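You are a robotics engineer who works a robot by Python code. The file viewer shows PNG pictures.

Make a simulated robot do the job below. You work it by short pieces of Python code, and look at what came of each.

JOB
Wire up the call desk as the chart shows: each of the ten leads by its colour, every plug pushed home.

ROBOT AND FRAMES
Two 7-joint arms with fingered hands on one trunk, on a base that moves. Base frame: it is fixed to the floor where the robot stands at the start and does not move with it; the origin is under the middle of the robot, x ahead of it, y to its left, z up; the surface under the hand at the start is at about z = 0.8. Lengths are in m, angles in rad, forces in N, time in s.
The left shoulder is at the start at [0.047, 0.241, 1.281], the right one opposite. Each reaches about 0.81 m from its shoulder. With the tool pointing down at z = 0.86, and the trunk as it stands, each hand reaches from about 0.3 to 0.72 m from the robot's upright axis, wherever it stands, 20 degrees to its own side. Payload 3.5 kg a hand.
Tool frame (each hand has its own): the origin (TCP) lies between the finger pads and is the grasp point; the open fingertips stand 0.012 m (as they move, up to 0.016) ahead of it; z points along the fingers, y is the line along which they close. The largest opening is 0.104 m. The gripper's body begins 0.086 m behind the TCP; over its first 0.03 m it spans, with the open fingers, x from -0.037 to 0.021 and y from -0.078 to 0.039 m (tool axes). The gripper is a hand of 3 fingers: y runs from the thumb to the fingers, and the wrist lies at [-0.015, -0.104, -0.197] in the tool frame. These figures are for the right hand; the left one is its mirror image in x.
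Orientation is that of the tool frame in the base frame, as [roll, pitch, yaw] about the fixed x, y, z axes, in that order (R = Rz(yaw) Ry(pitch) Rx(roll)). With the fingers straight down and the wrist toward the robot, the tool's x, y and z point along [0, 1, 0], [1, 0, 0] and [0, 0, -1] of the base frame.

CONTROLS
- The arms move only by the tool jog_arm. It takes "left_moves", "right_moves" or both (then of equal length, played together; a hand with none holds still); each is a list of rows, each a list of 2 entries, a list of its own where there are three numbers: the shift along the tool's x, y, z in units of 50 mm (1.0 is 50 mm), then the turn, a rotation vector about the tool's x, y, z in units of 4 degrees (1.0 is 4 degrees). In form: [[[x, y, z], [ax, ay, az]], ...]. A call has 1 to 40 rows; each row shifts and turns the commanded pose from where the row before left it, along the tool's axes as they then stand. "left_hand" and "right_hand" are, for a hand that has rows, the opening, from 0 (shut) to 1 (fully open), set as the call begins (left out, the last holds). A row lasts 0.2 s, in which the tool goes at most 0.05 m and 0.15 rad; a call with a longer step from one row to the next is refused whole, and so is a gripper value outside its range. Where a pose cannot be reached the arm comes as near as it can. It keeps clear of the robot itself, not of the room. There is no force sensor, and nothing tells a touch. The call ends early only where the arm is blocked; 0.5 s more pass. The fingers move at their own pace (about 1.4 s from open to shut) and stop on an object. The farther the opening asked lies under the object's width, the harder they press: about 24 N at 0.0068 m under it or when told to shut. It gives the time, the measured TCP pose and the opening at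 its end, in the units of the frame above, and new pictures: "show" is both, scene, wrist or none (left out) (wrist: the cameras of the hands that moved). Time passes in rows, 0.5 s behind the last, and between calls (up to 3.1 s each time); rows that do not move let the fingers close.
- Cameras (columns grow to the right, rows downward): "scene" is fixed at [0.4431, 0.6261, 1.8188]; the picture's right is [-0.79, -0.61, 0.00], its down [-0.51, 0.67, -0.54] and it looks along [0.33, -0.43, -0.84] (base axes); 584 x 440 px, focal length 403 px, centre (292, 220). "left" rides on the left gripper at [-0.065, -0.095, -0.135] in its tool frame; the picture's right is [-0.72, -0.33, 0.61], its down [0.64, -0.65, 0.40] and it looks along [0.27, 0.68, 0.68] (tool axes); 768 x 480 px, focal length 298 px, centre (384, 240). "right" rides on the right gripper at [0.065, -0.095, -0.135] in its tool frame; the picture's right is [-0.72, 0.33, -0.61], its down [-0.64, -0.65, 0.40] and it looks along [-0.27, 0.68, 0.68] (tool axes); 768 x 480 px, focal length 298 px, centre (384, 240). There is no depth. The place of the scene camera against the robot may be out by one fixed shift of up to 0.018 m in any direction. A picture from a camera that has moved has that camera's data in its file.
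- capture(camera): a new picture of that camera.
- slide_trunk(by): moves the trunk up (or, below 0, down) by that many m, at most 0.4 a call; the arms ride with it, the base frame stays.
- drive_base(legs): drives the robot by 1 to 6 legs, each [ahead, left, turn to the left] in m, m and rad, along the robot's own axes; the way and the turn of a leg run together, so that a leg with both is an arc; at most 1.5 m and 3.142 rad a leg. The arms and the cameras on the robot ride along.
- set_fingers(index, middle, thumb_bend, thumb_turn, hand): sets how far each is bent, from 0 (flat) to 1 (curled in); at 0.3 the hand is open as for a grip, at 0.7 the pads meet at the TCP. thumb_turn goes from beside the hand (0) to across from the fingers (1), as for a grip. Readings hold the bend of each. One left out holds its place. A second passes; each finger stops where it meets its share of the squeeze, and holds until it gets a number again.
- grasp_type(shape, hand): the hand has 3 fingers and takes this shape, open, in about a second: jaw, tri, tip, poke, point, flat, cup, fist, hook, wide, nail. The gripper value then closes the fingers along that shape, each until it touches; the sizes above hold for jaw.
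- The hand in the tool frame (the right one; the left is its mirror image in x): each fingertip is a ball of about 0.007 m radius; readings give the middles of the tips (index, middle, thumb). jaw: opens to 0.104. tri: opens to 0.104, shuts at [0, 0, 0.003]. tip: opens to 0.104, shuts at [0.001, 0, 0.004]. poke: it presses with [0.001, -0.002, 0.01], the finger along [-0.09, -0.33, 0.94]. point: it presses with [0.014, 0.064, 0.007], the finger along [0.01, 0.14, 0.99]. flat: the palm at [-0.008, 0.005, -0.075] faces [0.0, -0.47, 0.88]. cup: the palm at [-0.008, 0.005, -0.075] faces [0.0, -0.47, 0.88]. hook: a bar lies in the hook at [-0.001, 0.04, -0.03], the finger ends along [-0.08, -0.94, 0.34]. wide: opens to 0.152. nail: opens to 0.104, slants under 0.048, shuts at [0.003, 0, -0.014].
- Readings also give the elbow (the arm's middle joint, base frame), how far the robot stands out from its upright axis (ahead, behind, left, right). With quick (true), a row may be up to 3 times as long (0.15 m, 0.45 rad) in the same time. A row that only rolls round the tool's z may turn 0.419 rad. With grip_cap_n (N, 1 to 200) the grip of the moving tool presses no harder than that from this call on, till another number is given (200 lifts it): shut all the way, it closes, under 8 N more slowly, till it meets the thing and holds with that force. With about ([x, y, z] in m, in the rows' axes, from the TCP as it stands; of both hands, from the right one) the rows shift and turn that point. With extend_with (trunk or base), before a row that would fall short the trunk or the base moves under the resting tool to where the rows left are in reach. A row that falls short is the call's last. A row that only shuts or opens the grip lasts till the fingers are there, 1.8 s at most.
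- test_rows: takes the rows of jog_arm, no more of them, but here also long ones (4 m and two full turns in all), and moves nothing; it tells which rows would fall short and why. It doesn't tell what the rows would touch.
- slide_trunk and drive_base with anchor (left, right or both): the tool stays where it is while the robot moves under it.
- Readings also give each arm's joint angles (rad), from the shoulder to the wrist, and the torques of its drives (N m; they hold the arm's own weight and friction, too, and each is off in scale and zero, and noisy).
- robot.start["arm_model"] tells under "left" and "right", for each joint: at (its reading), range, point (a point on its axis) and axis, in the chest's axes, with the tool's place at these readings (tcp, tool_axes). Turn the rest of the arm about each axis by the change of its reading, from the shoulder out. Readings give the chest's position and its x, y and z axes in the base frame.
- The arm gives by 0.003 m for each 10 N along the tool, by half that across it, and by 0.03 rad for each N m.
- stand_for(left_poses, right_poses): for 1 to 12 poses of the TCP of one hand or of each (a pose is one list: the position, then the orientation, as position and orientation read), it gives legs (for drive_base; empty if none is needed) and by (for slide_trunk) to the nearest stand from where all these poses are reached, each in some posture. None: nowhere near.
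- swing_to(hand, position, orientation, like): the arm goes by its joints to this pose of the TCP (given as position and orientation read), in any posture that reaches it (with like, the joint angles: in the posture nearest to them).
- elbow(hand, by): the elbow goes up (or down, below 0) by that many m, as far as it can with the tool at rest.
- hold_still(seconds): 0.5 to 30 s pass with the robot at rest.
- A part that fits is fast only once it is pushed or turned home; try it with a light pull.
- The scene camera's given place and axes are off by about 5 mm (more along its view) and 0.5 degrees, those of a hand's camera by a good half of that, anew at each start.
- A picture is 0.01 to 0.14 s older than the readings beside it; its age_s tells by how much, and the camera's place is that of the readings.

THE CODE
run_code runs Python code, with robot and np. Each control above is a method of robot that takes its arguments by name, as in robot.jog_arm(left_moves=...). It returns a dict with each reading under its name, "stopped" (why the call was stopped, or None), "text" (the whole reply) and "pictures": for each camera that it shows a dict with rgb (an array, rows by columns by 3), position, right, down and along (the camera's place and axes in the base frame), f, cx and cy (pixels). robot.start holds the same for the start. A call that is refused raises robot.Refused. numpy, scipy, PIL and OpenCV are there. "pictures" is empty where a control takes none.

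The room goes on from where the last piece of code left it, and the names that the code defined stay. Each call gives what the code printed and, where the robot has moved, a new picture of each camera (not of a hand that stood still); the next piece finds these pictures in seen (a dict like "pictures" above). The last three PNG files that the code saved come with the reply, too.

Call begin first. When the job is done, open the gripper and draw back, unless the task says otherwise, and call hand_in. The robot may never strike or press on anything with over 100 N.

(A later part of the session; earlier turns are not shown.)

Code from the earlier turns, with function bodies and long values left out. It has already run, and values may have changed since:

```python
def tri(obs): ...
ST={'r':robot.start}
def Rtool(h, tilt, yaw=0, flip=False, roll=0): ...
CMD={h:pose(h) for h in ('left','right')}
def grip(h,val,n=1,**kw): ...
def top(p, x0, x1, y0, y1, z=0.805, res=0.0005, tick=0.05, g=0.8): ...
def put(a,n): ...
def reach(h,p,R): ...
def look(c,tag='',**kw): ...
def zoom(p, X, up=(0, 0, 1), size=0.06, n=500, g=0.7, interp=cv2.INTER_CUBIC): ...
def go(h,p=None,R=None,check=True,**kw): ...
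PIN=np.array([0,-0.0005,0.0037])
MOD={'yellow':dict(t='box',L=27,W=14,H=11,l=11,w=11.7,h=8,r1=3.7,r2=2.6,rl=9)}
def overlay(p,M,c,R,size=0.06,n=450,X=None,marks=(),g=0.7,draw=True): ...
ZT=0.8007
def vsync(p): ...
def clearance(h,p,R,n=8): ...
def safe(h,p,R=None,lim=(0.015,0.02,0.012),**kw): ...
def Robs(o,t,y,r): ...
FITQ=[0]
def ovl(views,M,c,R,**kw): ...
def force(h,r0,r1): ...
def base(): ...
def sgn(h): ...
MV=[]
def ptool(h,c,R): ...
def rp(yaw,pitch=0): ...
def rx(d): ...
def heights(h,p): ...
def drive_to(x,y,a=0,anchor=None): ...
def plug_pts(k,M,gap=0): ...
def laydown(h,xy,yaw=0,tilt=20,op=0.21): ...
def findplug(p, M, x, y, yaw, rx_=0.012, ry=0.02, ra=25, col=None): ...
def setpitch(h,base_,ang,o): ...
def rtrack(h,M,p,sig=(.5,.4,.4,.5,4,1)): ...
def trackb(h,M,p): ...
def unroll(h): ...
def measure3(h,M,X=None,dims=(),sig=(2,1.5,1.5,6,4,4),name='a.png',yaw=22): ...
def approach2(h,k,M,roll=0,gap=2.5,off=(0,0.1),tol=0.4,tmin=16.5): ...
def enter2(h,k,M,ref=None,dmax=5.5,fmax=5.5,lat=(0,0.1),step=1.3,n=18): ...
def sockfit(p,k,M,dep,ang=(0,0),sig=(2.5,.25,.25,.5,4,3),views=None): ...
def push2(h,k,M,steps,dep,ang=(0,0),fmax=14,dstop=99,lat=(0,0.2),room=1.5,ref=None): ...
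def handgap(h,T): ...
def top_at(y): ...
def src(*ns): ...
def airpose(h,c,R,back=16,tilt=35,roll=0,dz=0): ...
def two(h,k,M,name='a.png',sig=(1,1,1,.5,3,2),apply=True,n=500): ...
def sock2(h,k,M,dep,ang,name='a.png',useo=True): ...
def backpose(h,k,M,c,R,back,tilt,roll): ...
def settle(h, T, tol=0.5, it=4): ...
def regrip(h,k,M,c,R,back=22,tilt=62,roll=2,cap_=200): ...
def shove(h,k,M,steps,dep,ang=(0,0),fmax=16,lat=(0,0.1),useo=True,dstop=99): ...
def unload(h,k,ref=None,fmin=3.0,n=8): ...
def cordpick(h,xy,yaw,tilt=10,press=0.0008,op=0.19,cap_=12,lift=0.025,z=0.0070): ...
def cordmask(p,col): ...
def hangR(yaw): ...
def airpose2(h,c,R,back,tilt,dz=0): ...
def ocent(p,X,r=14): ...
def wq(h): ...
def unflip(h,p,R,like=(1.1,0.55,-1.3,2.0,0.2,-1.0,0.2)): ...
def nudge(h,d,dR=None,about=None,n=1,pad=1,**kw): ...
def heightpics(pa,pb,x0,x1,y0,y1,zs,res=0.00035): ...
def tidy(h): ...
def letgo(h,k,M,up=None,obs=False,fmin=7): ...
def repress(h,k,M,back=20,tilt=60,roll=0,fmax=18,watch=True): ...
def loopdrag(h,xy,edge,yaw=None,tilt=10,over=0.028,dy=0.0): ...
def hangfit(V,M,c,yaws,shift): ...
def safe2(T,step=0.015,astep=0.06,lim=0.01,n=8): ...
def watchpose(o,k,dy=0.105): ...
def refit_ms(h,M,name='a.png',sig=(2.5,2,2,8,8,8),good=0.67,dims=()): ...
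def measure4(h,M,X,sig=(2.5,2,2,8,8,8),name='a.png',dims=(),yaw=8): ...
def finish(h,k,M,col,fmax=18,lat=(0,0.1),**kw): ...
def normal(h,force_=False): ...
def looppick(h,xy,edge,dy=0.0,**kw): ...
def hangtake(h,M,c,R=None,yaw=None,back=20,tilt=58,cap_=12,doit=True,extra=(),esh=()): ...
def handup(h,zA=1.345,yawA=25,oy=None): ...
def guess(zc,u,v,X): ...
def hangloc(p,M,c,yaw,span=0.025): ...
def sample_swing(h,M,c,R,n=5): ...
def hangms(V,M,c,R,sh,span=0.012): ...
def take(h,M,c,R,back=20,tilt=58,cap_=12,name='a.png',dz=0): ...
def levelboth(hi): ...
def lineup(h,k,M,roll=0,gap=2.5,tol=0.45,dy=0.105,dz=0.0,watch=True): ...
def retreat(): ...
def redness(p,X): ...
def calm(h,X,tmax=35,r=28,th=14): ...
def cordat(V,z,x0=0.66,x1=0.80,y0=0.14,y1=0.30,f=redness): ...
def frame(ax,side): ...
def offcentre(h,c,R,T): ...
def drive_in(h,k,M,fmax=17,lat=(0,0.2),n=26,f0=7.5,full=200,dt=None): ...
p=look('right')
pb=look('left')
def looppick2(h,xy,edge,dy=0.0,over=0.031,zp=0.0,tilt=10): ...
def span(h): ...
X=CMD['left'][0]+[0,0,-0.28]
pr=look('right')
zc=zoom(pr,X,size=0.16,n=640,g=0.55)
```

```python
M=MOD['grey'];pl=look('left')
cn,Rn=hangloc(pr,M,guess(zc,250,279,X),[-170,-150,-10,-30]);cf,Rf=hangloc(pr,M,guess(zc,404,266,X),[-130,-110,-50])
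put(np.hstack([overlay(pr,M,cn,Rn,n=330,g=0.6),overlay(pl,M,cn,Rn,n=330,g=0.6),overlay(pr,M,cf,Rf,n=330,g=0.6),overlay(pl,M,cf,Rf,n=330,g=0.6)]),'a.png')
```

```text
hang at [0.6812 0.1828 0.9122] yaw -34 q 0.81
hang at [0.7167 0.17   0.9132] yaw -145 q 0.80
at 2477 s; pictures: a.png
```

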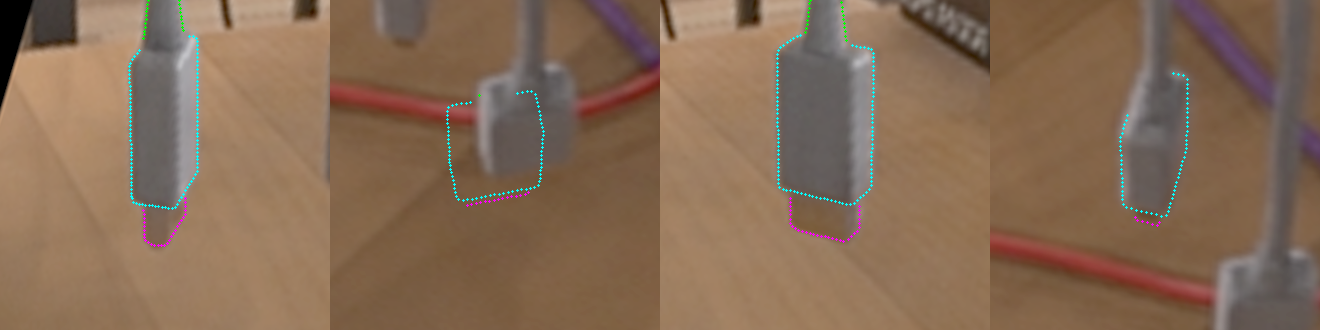

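```python
P=np.array([0.70,0.17,1.18])
for yw,tl in((100,10),(100,0),(90,10),(90,0),(80,10),(100,-15),(90,-15)):print(yw,tl,reach('left',P,Rtool('left',tl,yaw=yw))[0])
```

```text
100 10 True
100 0 True
90 10 True
90 0 True
80 10 True
100 -15 True
90 -15 True
at 2477 s; pictures: scene
```

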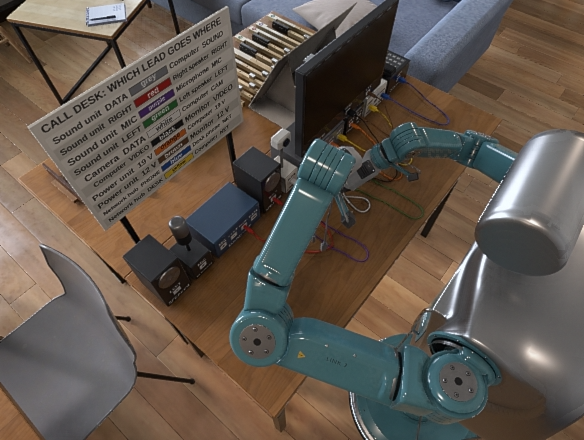

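```python
safe('left',P,Rtool('left',10,yaw=100),step=0.008,astep=0.04,pad=1);print(span('left'),ST['r']['left_joint angles'])
X=CMD['left'][0]+[0,-0.015,-0.28];calm('right',X,tmax=30,r=40);pr=look('right');pl=look('left');zc=zoom(pr,X,size=0.16,n=640,g=0.55);zl=zoom(pl,X,size=0.16,n=640,g=0.55);put(np.hstack([zc['rgb'],zl['rgb']]),'a.png');print(pr['nk'],span('left'))
```

```text
12.9 [2.48, 0.216, -1.637, 1.679, 1.644, -1.759, 1.494]
  t 2 change 49.9
  t 10 change 14.8
  t 18 change 11.9
13 12.9
at 2506 s; pictures: scene, left, a.png
```

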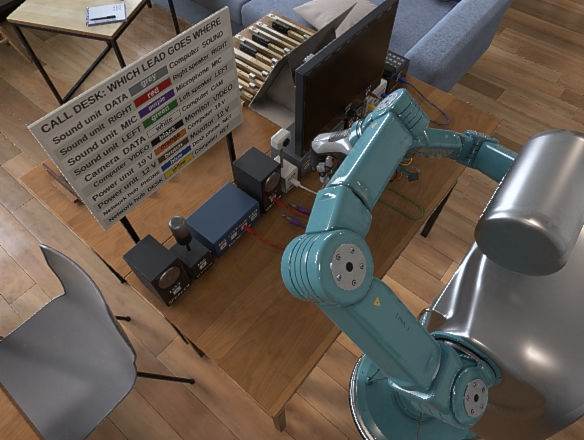

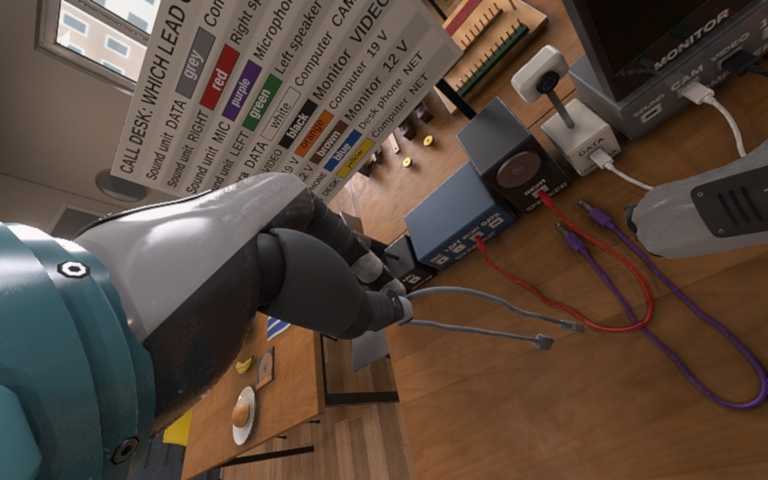

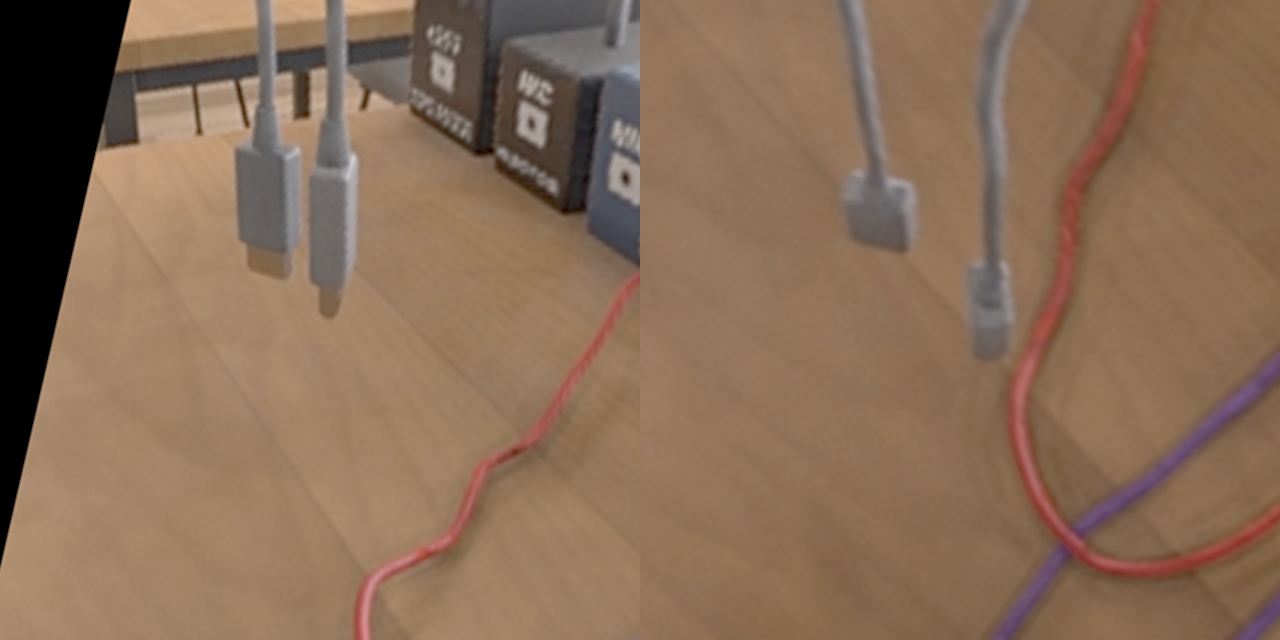

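```python
Xa,ra=tri([(zc,332,286),(zl,989-640,348)]);Xb,rb=tri([(zc,269,248),(zl,882-640,240)]);print(Xa,ra,Xb,rb)
ca,Ra=hangfit([pr,pl],M,Xa,[-50,-30,-10],[0,1.5]);cb,Rb=hangfit([pr,pl],M,Xb,[-160,-140,-120],[0,1.5])
put(np.hstack([ovl([pr,pl],M,ca,Ra,n=330,g=0.6),ovl([pr,pl],M,cb,Rb,n=330,g=0.6)]),'a.png')
for c_,R_ in((ca,Ra),(cb,Rb)):
    T=airpose2('right',c_,R_,19,52);print(reach('right',*T)[0],reach('right',T[0]+R_[:,2]*0.05,T[1])[0],clearance('right',*T))
```

```text
[0.6968 0.1414 0.9172] [7.769062797351887e-05, 7.769062797358273e-05] [0.6977 0.1815 0.9085] [0.00023062151897441718, 0.0002306215189747678]
-50 [0.6984 0.1443 0.9188] yaw -35.7 q 0.76
-30 [0.6983 0.144  0.919 ] yaw -35.6 q 0.74
-10 [0.6957 0.1402 0.9215] yaw -17.9 q 0.54
-160 [0.6983 0.1832 0.9087] yaw -150.9 q 0.77
-140 [0.6984 0.1834 0.9086] yaw -149.3 q 0.76
-120 [0.6985 0.1836 0.9084] yaw -147.7 q 0.76
True True [0.1169 0.1299 0.1168]
False False [0.162  0.1188 0.112 ]
at 2506 s; pictures: scene, a.png
```

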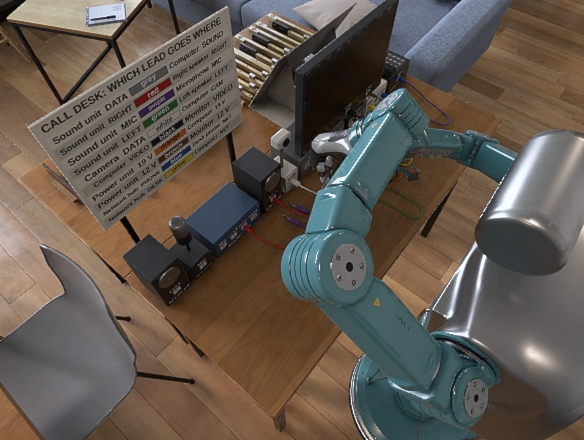

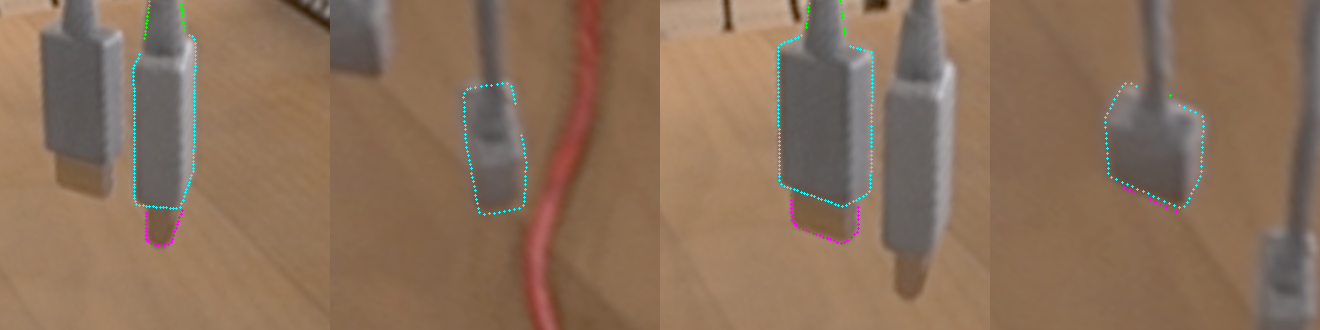

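```python
c,R=hangtake('right',M,ca,Ra,back=19,tilt=52,cap_=200,doit=True,extra=[pr],esh=[0.8]);print(c,np.degrees(np.arctan2(R[1,2],R[0,2])),span('right'))
```

```text
fit c [0.6982 0.1439 0.919 ] rpy [ -91.3   89.6 -126.9] n 147 q 0.80 sd [1.1 2.  0.4 0.8 0.4 1.9] {} sh [0.]
fit c [0.6981 0.1438 0.9187] rpy [154.9  89.8 119.7] n 294 q 0.77 sd [0.7 0.4 0.4 0.6 0.3 0.5] {} sh [0.  0.4]
fit c [0.6977 0.1443 0.9185] rpy [-149.2   89.8  175.9] n 456 q 0.74 sd [0.7 0.4 0.3 0.5 0.2 0.4] {} sh [0.  0.3 0.8]
nk 0 0 q [1.016, 0.281, -0.653, 1.511, 1.428, -1.45, 0.079]
recheck [-0.36  0.7   0.08] q 0.72
err [ 0.4  -1.51  0.86] 0
w 0.0114 [0.0006, 0.011, 0.0036] [0.0009, -0.0125, 0.0027]
[0.6977 0.1443 0.9185] -34.929967965448945 23.5
at 2516 s; pictures: scene, right, b.png, a.png
```

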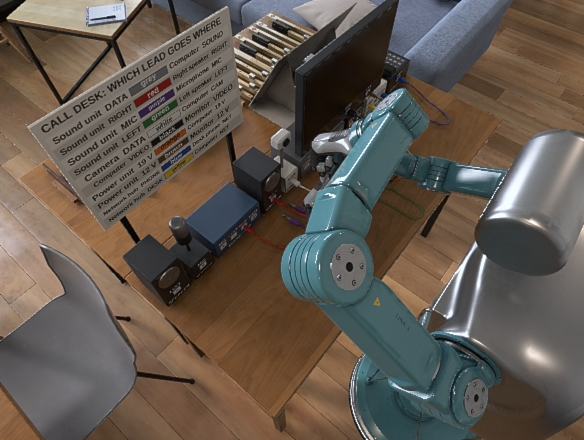

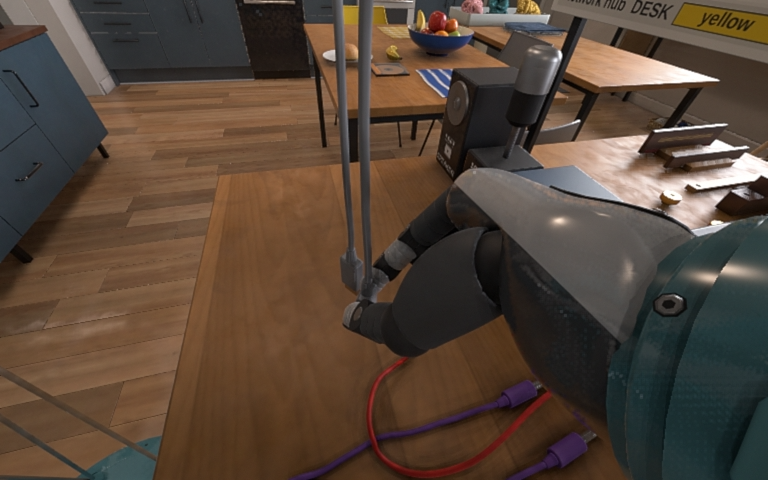

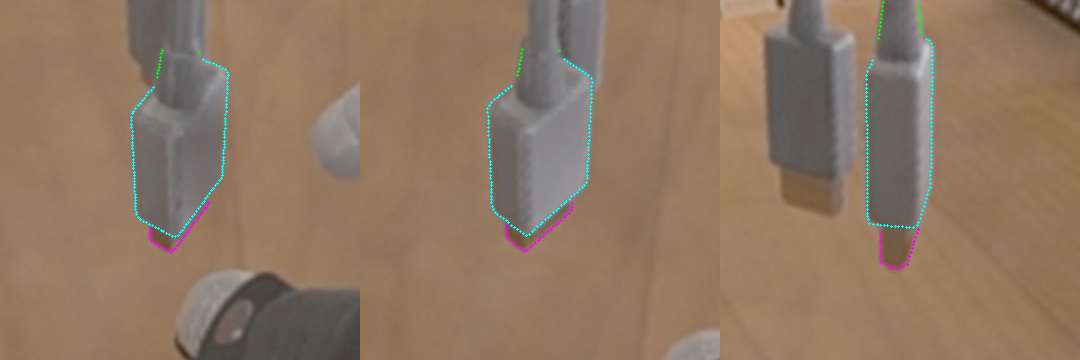

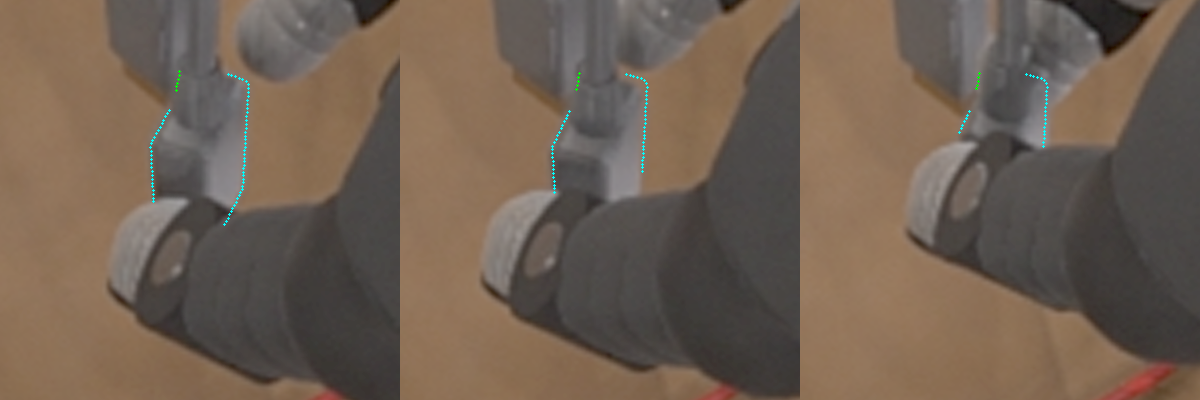

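```python
safe2({'left':([0.695,0.19,1.175],Rtool('left',25,yaw=15)),'right':ptool('right',[0.70,0.135,0.93],rp(-65,82))},step=0.01,astep=0.04);print(span('left'),span('right'))
pr,zc=handup('right',zA=1.35,yawA=37)
```

```text
12.9 23.5
(0.0114, [0.0006, 0.011, 0.0036], [0.0009, -0.0125, 0.0027])
  t 2 change 13.3
  t 10 change 7.1
(0.0114, [0.0006, 0.011, 0.0036], [0.0009, -0.0125, 0.0027]) [1.66, 1.056, -1.639, 2.267, 0.895, -0.78, -0.098] 24
at 2552 s; pictures: scene, right, left, a.png
```

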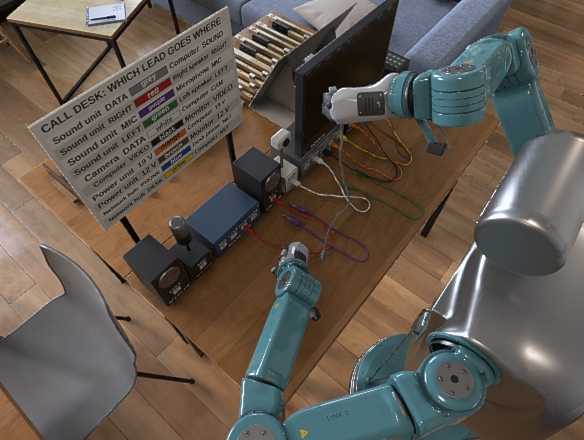

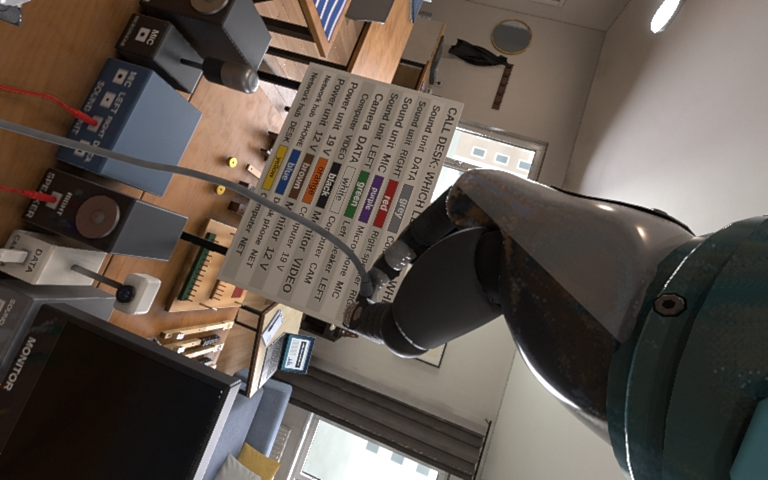

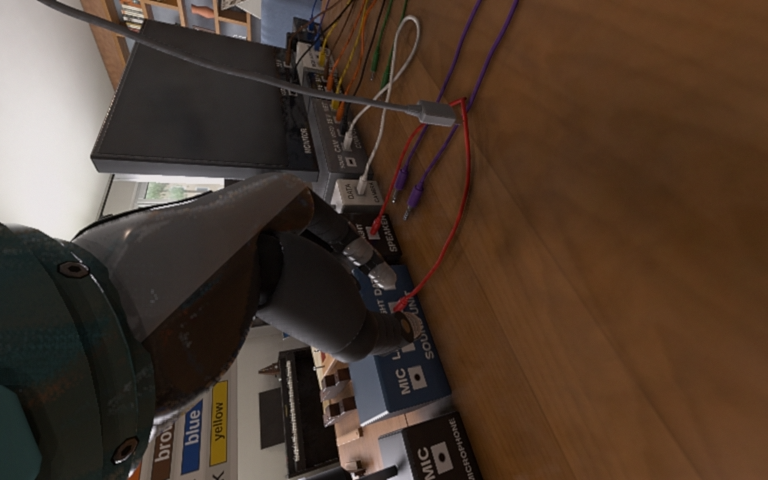

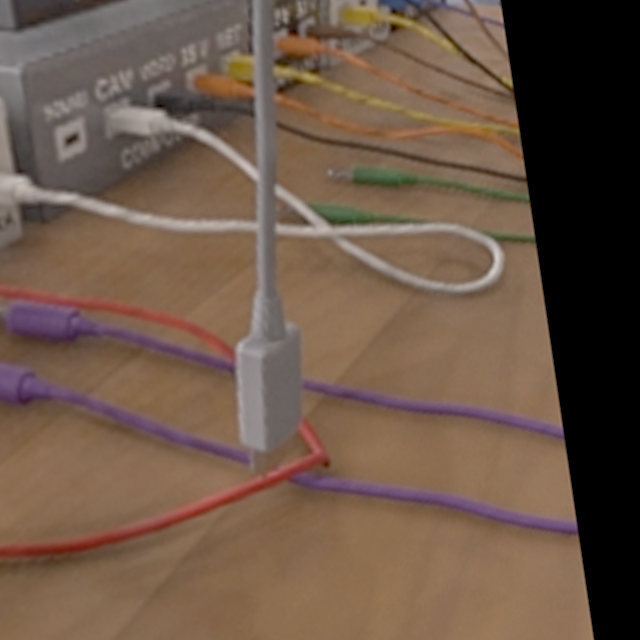

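```python
b=base();X=np.array([0.675+b[0]-0.238,b[1]+0.03,0.89])
c,R=hangloc(pr,M,guess(zc,270,440,X),[150,170],span=0.033);put(ovl([pr],M,c,R,n=400,g=0.6),'c.png')
for yw in(-20,-5,10,25,40,55,70,110,125,140,155,170):
    T=airpose2('left',c,hangR(yw),19,52);print(yw,reach('left',*T)[0],end=' | ')
```

```text
hang at [0.6779 0.1704 0.8685] yaw 172 q 0.66
-20 True | -5 True | 10 True | 25 True | 40 True | 55 True | 70 True | 110 True | 125 True | 140 True | 155 True | 170 False |
at 2552 s; pictures: scene, c.png
```

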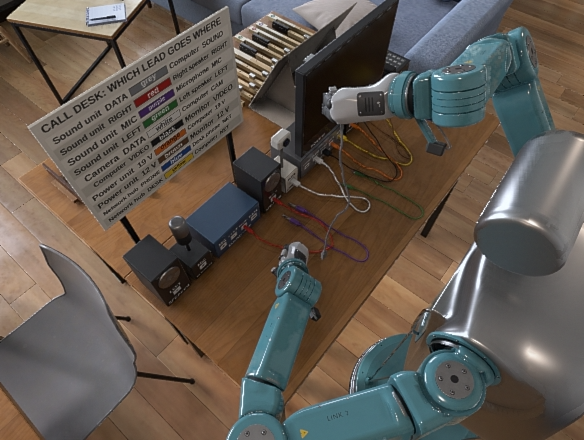

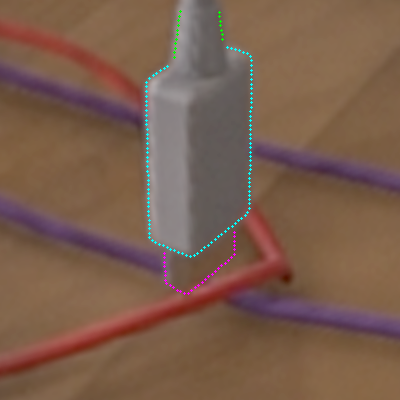

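```python
R=R@rx(180);print(np.degrees(np.arctan2(R[1,2],R[0,2])))
T=airpose2('left',c,R,19,52);P1=T[0]+R[:,2]*0.05+[0,0,0.005]
print(reach('left',P1+[0,0.11,0.03],T[1])[0],clearance('left',P1+[0,0.11,0.03],T[1]))
safe('left',P1+[0,0.11,0.03],T[1],pad=1);print(ST['r']['left_joint angles'])
c,R=hangtake('left',M,c,R,back=19,tilt=52,cap_=200,doit=True,extra=[pr],esh=[0.8]);print(c,np.degrees(np.arctan2(R[1,2],R[0,2])),span('left'))
```

```text
-7.874848882192284
True [-0.0045  0.1136  0.2452]
Traceback (most recent call last):
  File "code286", line 5, in <module>
    safe('left',P1+[0,0.11,0.03],T[1],pad=1);print(ST['r']['left_joint angles'])
    ~~~~^^^^^^^^^^^^^^^^^^^^^^^^^^^^^^^^^^^^
  File "code30", line 11, in safe
    if (m<lim).any():raise RuntimeError('clearance %s'%m)
                     ^^^^^^^^^^^^^^^^^^^^^^^^^^^^^^^^^^^^
RuntimeError: clearance [-0.0045  0.1136  0.2452]
at 2552 s; pictures: scene
```

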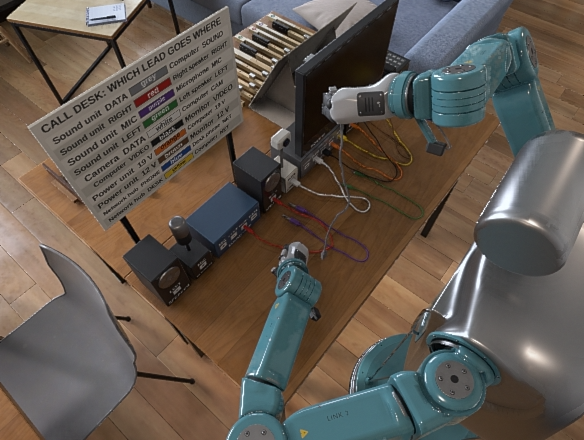

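```python
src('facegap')
b0=base();drive_to(b0[0]-0.065,b0[1]);b=base();c=c+[b[0]-b0[0],b[1]-b0[1],0]
calm('left',c,tmax=40,r=40,th=10);pr=look('left');print(pr['nk'])
c,R=hangloc(pr,M,c,[-10],span=0.016);put(ovl([pr],M,c,R,n=400,g=0.6),'c.png')
T=airpose2('left',c,R,19,52);P1=T[0]+R[:,2]*0.05+[0,0,0.005]
print(reach('left',P1+[0,0.11,0.03],T[1])[0],clearance('left',P1+[0,0.11,0.03],T[1]))
```

```text
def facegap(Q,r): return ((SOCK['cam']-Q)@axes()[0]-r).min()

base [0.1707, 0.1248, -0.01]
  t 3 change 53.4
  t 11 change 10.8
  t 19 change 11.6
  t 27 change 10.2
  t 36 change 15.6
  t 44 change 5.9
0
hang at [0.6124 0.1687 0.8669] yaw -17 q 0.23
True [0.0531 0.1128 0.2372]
at 2597 s; pictures: scene, right, left, c.png
```

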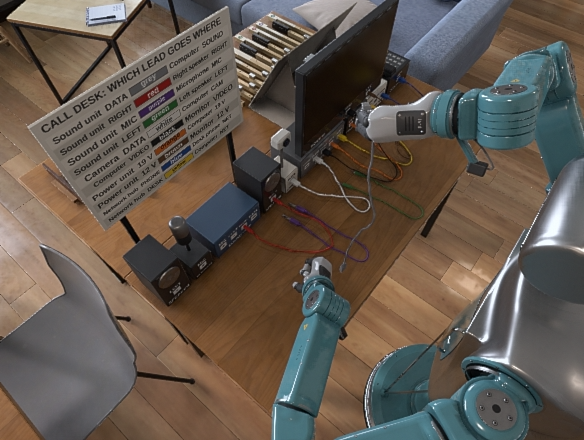

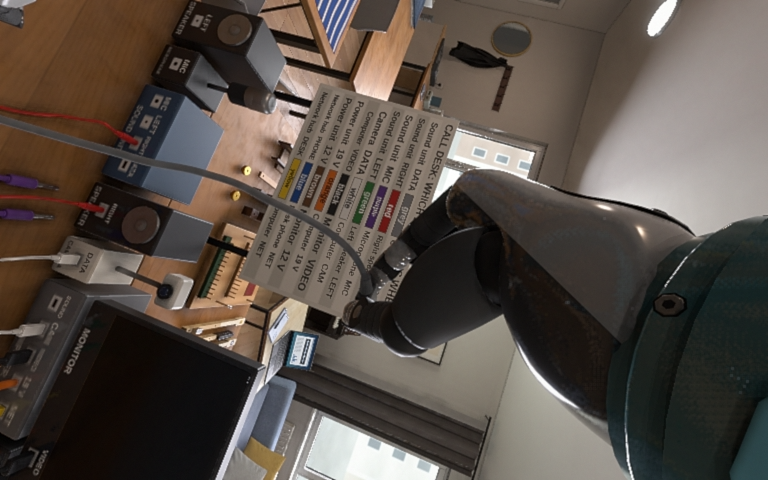

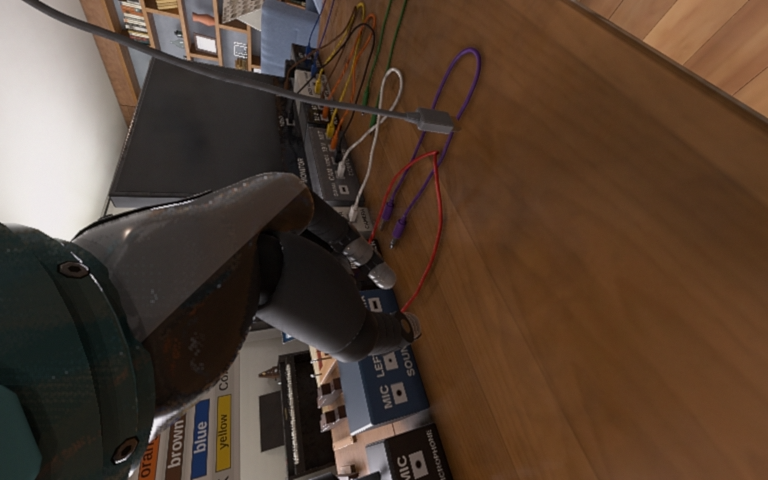

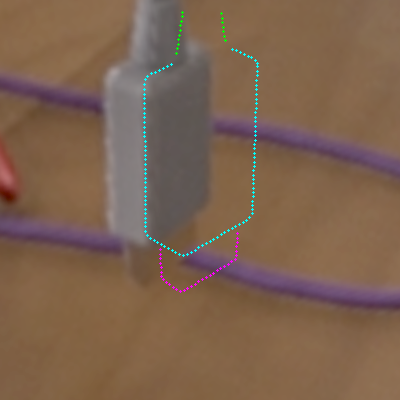

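```python
zc=zoom(pr,c,size=0.06,n=400,g=0.6);put(zc['rgb'],'b.png')
zz=overlay(pr,M,c,R,n=400,g=0.6)
best=None
for dx in(0.004,0.007,0.010):
    c1,R1=hangloc(pr,M,c+[dx,0,0.002],[-10],span=0.009)
    if best is None or FITQ[0]>best[0]:best=(FITQ[0],c1,R1)
q,c,R=best;put(ovl([pr],M,c,R,n=400,g=0.6),'c.png')
if q>0.55:
    T=airpose2('left',c,R,19,52);P1=T[0]+R[:,2]*0.05+[0,0,0.005]
    safe('left',P1+[0,0.11,0.03],T[1],pad=1);print(ST['r']['left_joint angles'])
    c,R=hangtake('left',M,c,R,back=19,tilt=52,cap_=200,doit=False,extra=[pr],esh=[1.5]);print(c,np.degrees(np.arctan2(R[1,2],R[0,2])),span('left'))
```

```text
hang at [0.6173 0.1721 0.8689] yaw -8 q 0.70
hang at [0.6175 0.1718 0.8686] yaw -8 q 0.70
hang at [0.6177 0.1714 0.8684] yaw -9 q 0.70
[1.613, 0.323, -1.567, 0.707, 2.33, -1.819, -1.04]
fit c [0.6172 0.1724 0.8691] rpy [-20.8  89.6 -28.9] n 157 q 0.70 sd [1.  1.1 0.9 1.2 0.7 1. ] {} sh [0.]
fit c [0.6145 0.1713 0.8704] rpy [-23.5  89.4 -32.3] n 307 q 0.69 sd [0.7 0.4 0.4 0.8 0.3 0.4] {} sh [0.  3.1]
fit c [0.6153 0.1715 0.8705] rpy [-51.4  89.6 -60. ] n 463 q 0.70 sd [0.6 0.4 0.2 0.6 0.2 0.3] {} sh [0.  0.7 2.3]
nk 0 0 q [1.525, 0.188, -1.581, 0.826, 2.311, -1.583, -0.925]
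NOT TAKEN
[0.6153 0.1715 0.8705] -8.61736876505215 41.9
at 2604 s; pictures: scene, left, c.png, b.png
```

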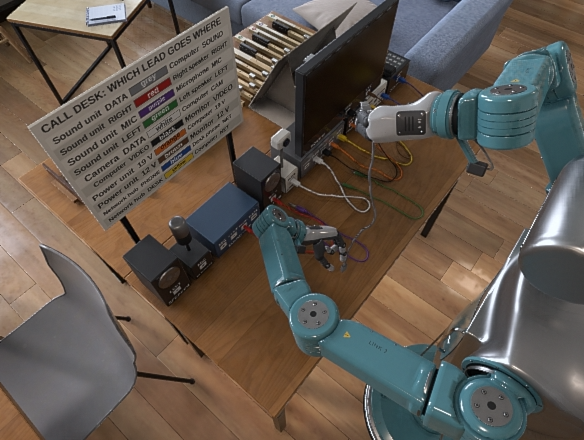

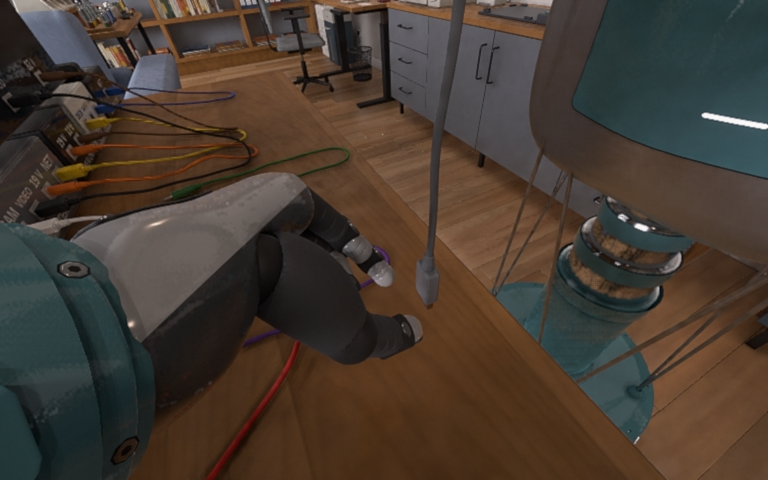

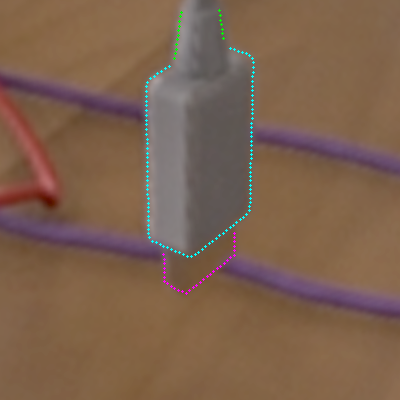

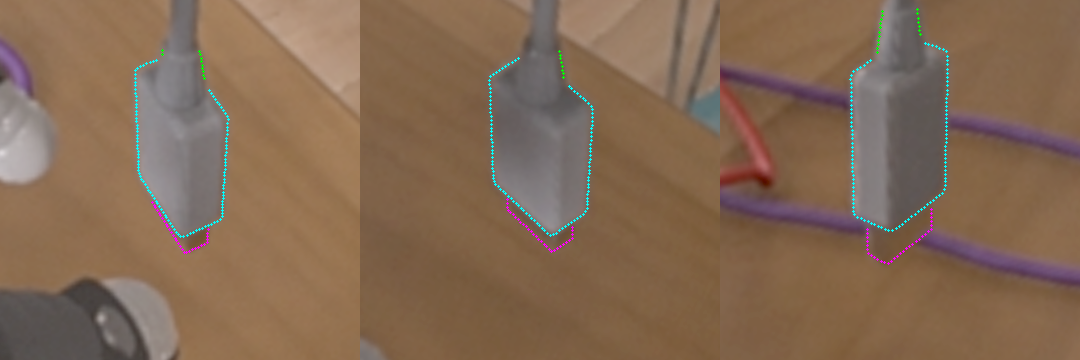

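```python
p0,p1=take('left',M,c,R,19,52,200);print(span('left'))
if span('left')>22:
    safe2({'right':ptool('right',[0.665,-0.02,1.22],rp(-12,0)),'left':ptool('left',[0.64,0.21,0.96],rp(10,50))},step=0.012,astep=0.05)
    safe2({'right':ptool('right',[0.69,0.02,1.03],rp(0,0)),'left':ptool('left',[0.69,0.24,1.0],rp(0,0))},step=0.012,astep=0.05)
    print(wq('left'),wq('right'),ST['r']['left_joint angles'],ST['r']['right_joint angles'])
```

```text
recheck [ 0.46  0.91 -0.68] q 0.73
err [-1.39 -1.26 -0.13] 0
w 0.0081 [-0.001, 0.0112, 0.0037] [0.0002, -0.0128, 0.0021]
24.0
(0.0081, [-0.001, 0.0112, 0.0037], [-0.0011, -0.0133, 0.0021]) (0.0114, [0.0011, 0.0105, 0.0038], [0.0009, -0.0127, 0.002]) [1.778, 1.03, -1.656, 2.386, 0.717, -0.731, -0.131] [1.642, 0.993, -1.386, 2.386, 0.864, -0.857, -0.264]
at 2617 s; pictures: scene, right, left, a.png
```

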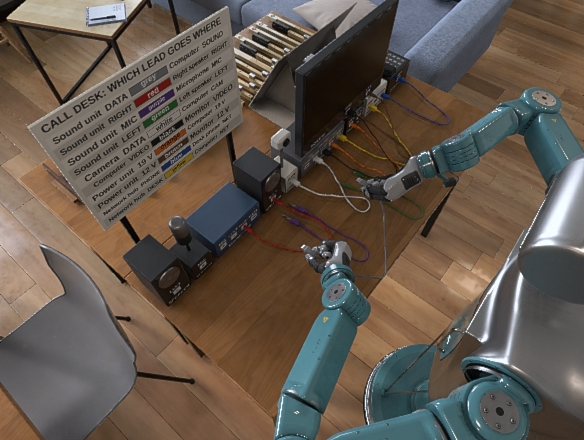

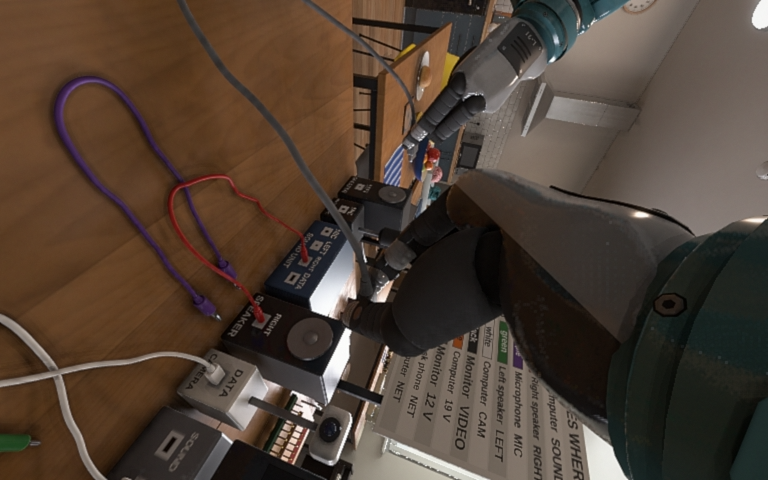

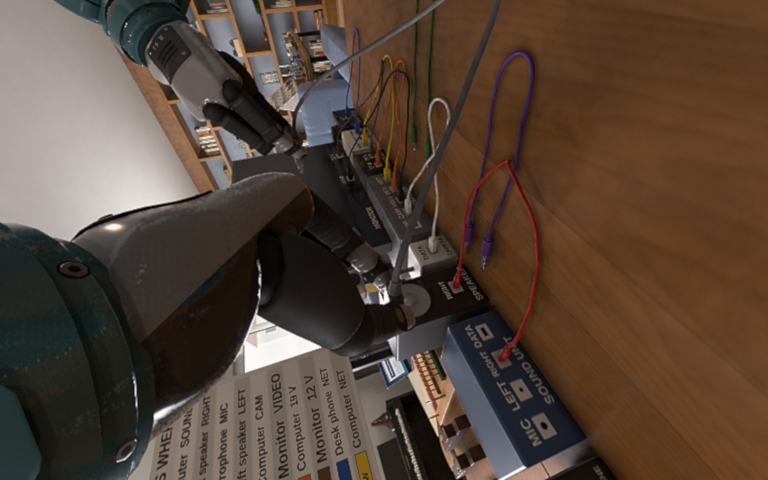

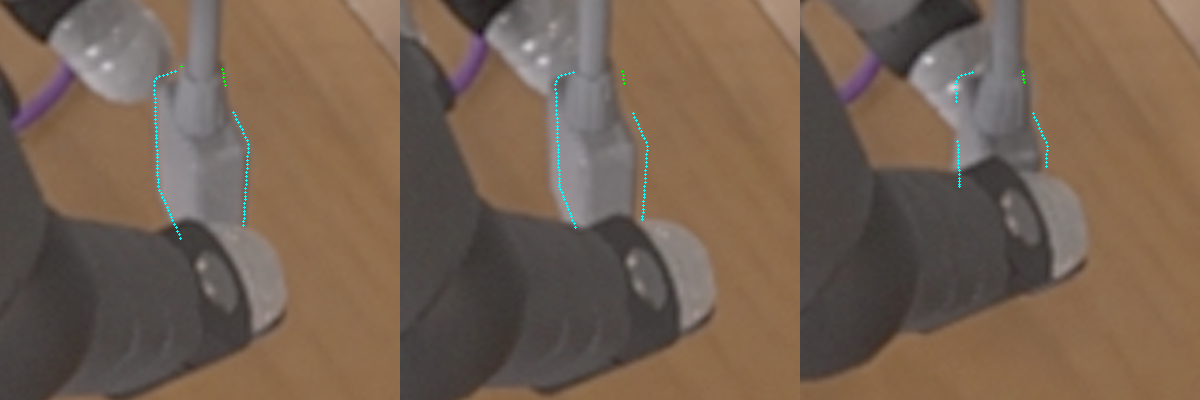

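```python
drive_to(0.24,0.17)
r=measure4('right',M,[0.755,0.15,0.94]);print(offcentre('right',r[1],r[2],MV[0]['tool']))
```

```text
base [0.2406, 0.1747, 0.0]
nk [21, 24, 19]
starts 27.0 s
fit c [0.7555 0.1502 0.9417] rpy [-2.4 -4.6  6.3] n 538 q 0.62 sd [0.3 0.4 0.2 0.5 0.4 0.3] {} sh [0.  0.1 0.1]
in hand (roll,pitch,yaw vs tilt 35): [-2.9 12.7 -1.6] [-13.9  -0.9  17. ]
(0.0114, [0.0011, 0.0105, 0.0038], [0.0005, -0.0126, 0.0015]) tilt 47.7 back 20.5
[(20.1, 2.2), (20.8, 0.2)]
at 2630 s; pictures: scene, right, left, a.png
```

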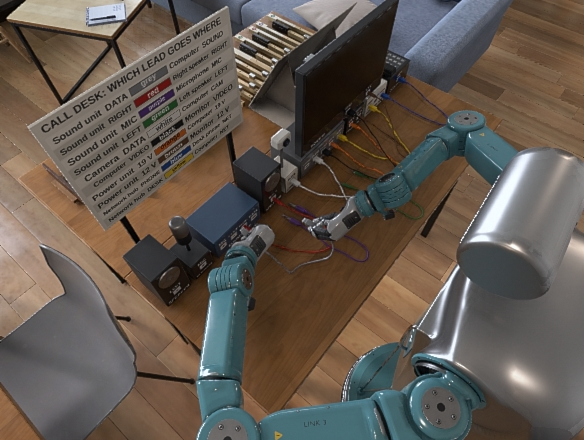

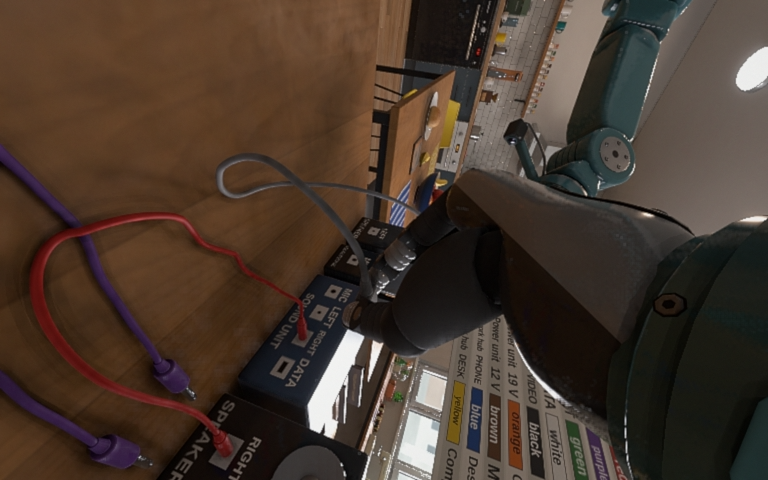

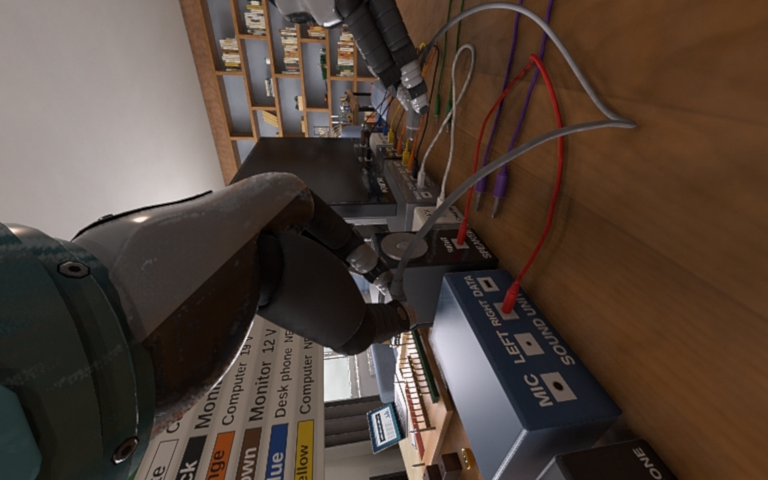

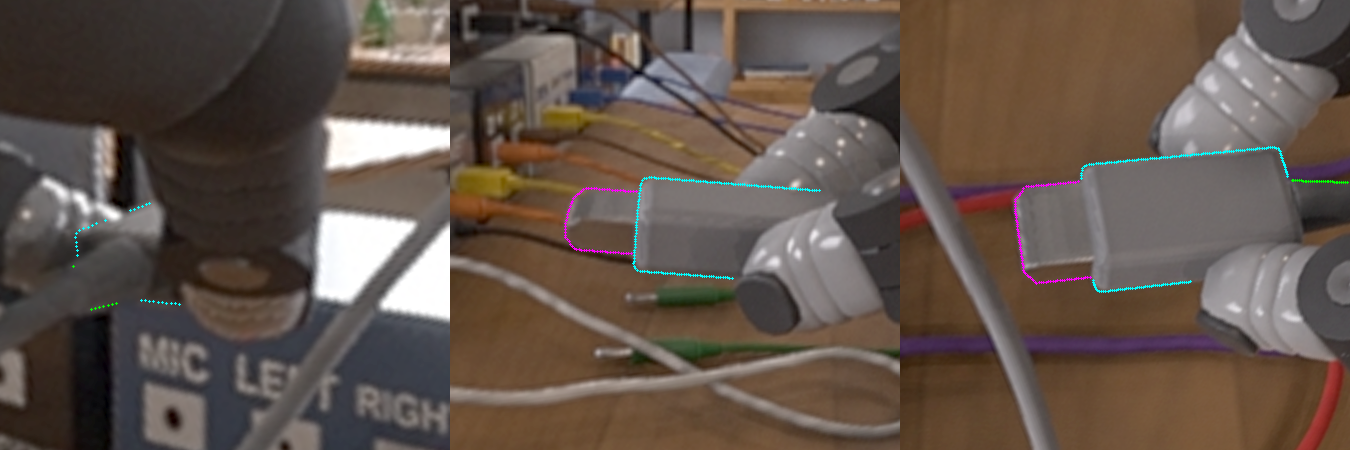

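```python
res=lineup('right','suDATA',M,dy=0.095);print(wq('right'),wq('left'))
```

```text
at home: neighbours {'spkR': 38.9, 'suRIGHT': 10.5} face 12.8 desk 30.7
q [1.393, 0.408, -1.6, 1.435, 0.695, -0.401, -0.375] slip [-0.4  -0.31]
  servo [-3.51  0.08  0.73] [-0.1  0.1] 16 sd 0.23 
  servo [-3.38  0.1  -0.29] [-0.1  0.1] 15 sd 0.25 
two: tip [-4.5   0.28 -0.4 ] [-1.6 -0.9] q 0.44 was [-3.38  0.1  -0.29] w 0.0116
(0.0116, [0.0011, 0.0105, 0.0038], [0.0005, -0.0126, 0.0015]) (0.008, [-0.0008, 0.0101, 0.0039], [-0.0005, -0.0141, 0.0022])
at 2638 s; pictures: scene, right, left, b.png
```

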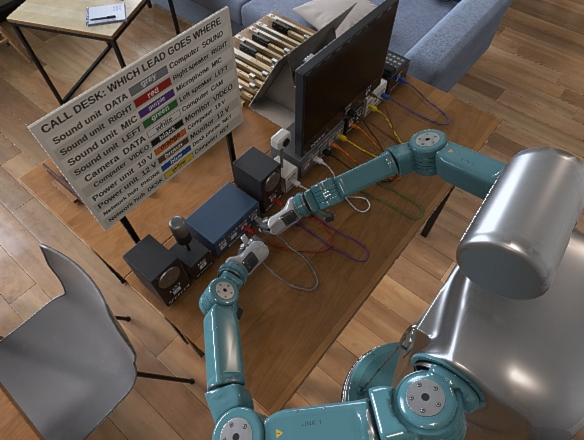

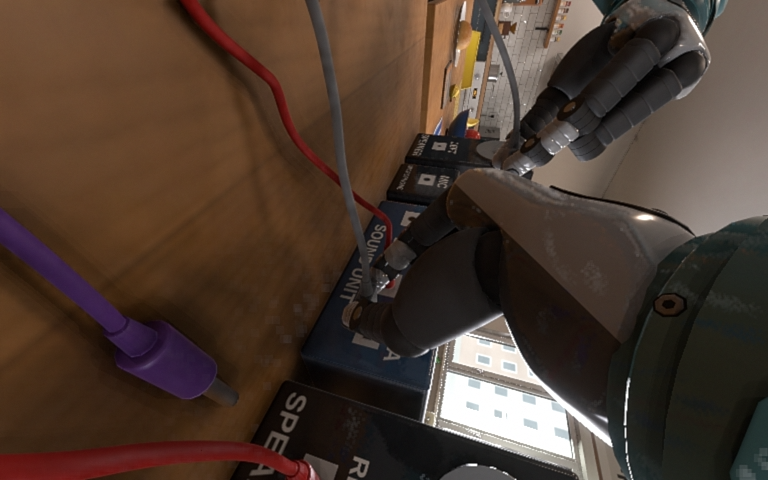

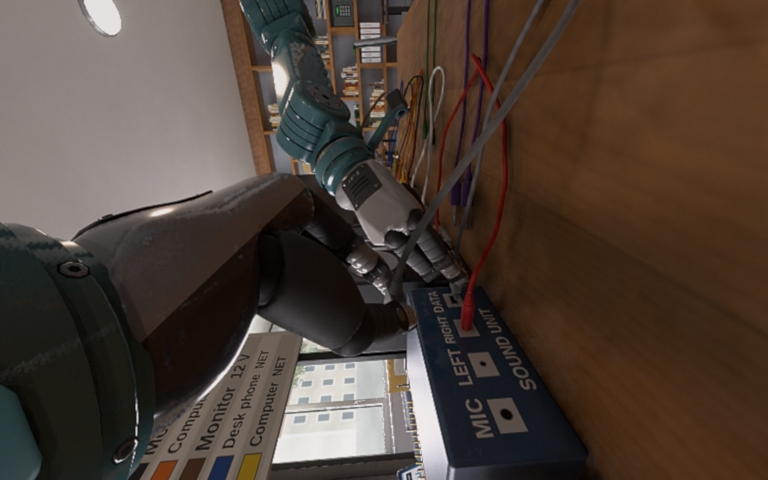

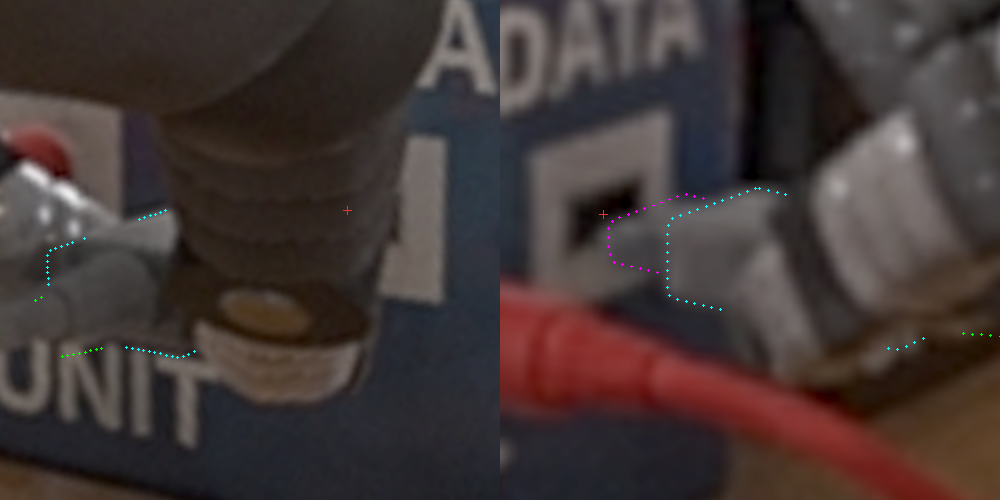

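```python
g=finish('right','suDATA',M,'grey',lat=(0.0,0.25),fmax=16);print(g)
```

```text
tool [-1.8 -0.1  0.5] F [-0.6 -0.4  0.3] w 0.0116 x 0.0011 0.0005 span 23.1 18
tool [-0.8 -0.3  0.4] F [-2.9 -2.6  2.2] w 0.0115 x 0.0011 0.0005 span 23.1 17
tool [0.7 0.1 0.3] F [-1.5 -2.2  1.7] w 0.0115 x 0.0011 0.0008 span 23.5 16
tool [ 1.7 -0.2  0.5] F [ 2.8  0.1 -0.1] w 0.0115 x 0.0011 0.0008 span 23.5 17
tool [ 3.2  0.5 -0. ] F [-0.9 -2.9  2.8] w 0.0115 x 0.0011 0.0013 span 23.5 19
tight
tool [3.6 0.5 0.4] F [6.3 0.2 0.1] w 0.0116 x 0.0007 0.0013 span 24.2 16
tool [5.4 0.8 0.7] F [ 7.1 -1.1  0.8] w 0.0113 x 0.0007 0.0013 span 24.2 18
tool [ 6.   0.6 -0. ] F [ 9.1 -1.9  1.2] w 0.0113 x 0.0007 0.0013 span 24.2 18
tool [6.9 0.7 0. ] F [11.3 -1.9  0.2] w 0.0114 x 0.0007 0.0019 span 24.3 18
tool [10.9  0.6  0.1] F [11.2 -1.  -0.5] w 0.0114 x 0.0007 0.0019 span 24.3 17
tool [11.6  0.4  0.3] F [12.3 -2.6  2. ] w 0.0114 x 0.0007 0.0019 span 24.3 19
tool [12.2  0.3  0.2] F [18.4  0.6 -1.5] w 0.0114 x 0.0007 0.0019 span 24.3 19
force
  unload [18.4  0.6 -1.5]
  unload [ 7.5 -2.8  1.3]
suDATA tip rel mm (in,left,up) [ 8.8  -0.31  0.39] roll,pitch(down+),yaw [ 0.9 -0.8  0.1]
GAP 0.30 q 0.45 34 35
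0.29508403232562763
at 2650 s; pictures: scene, right, a.png
```

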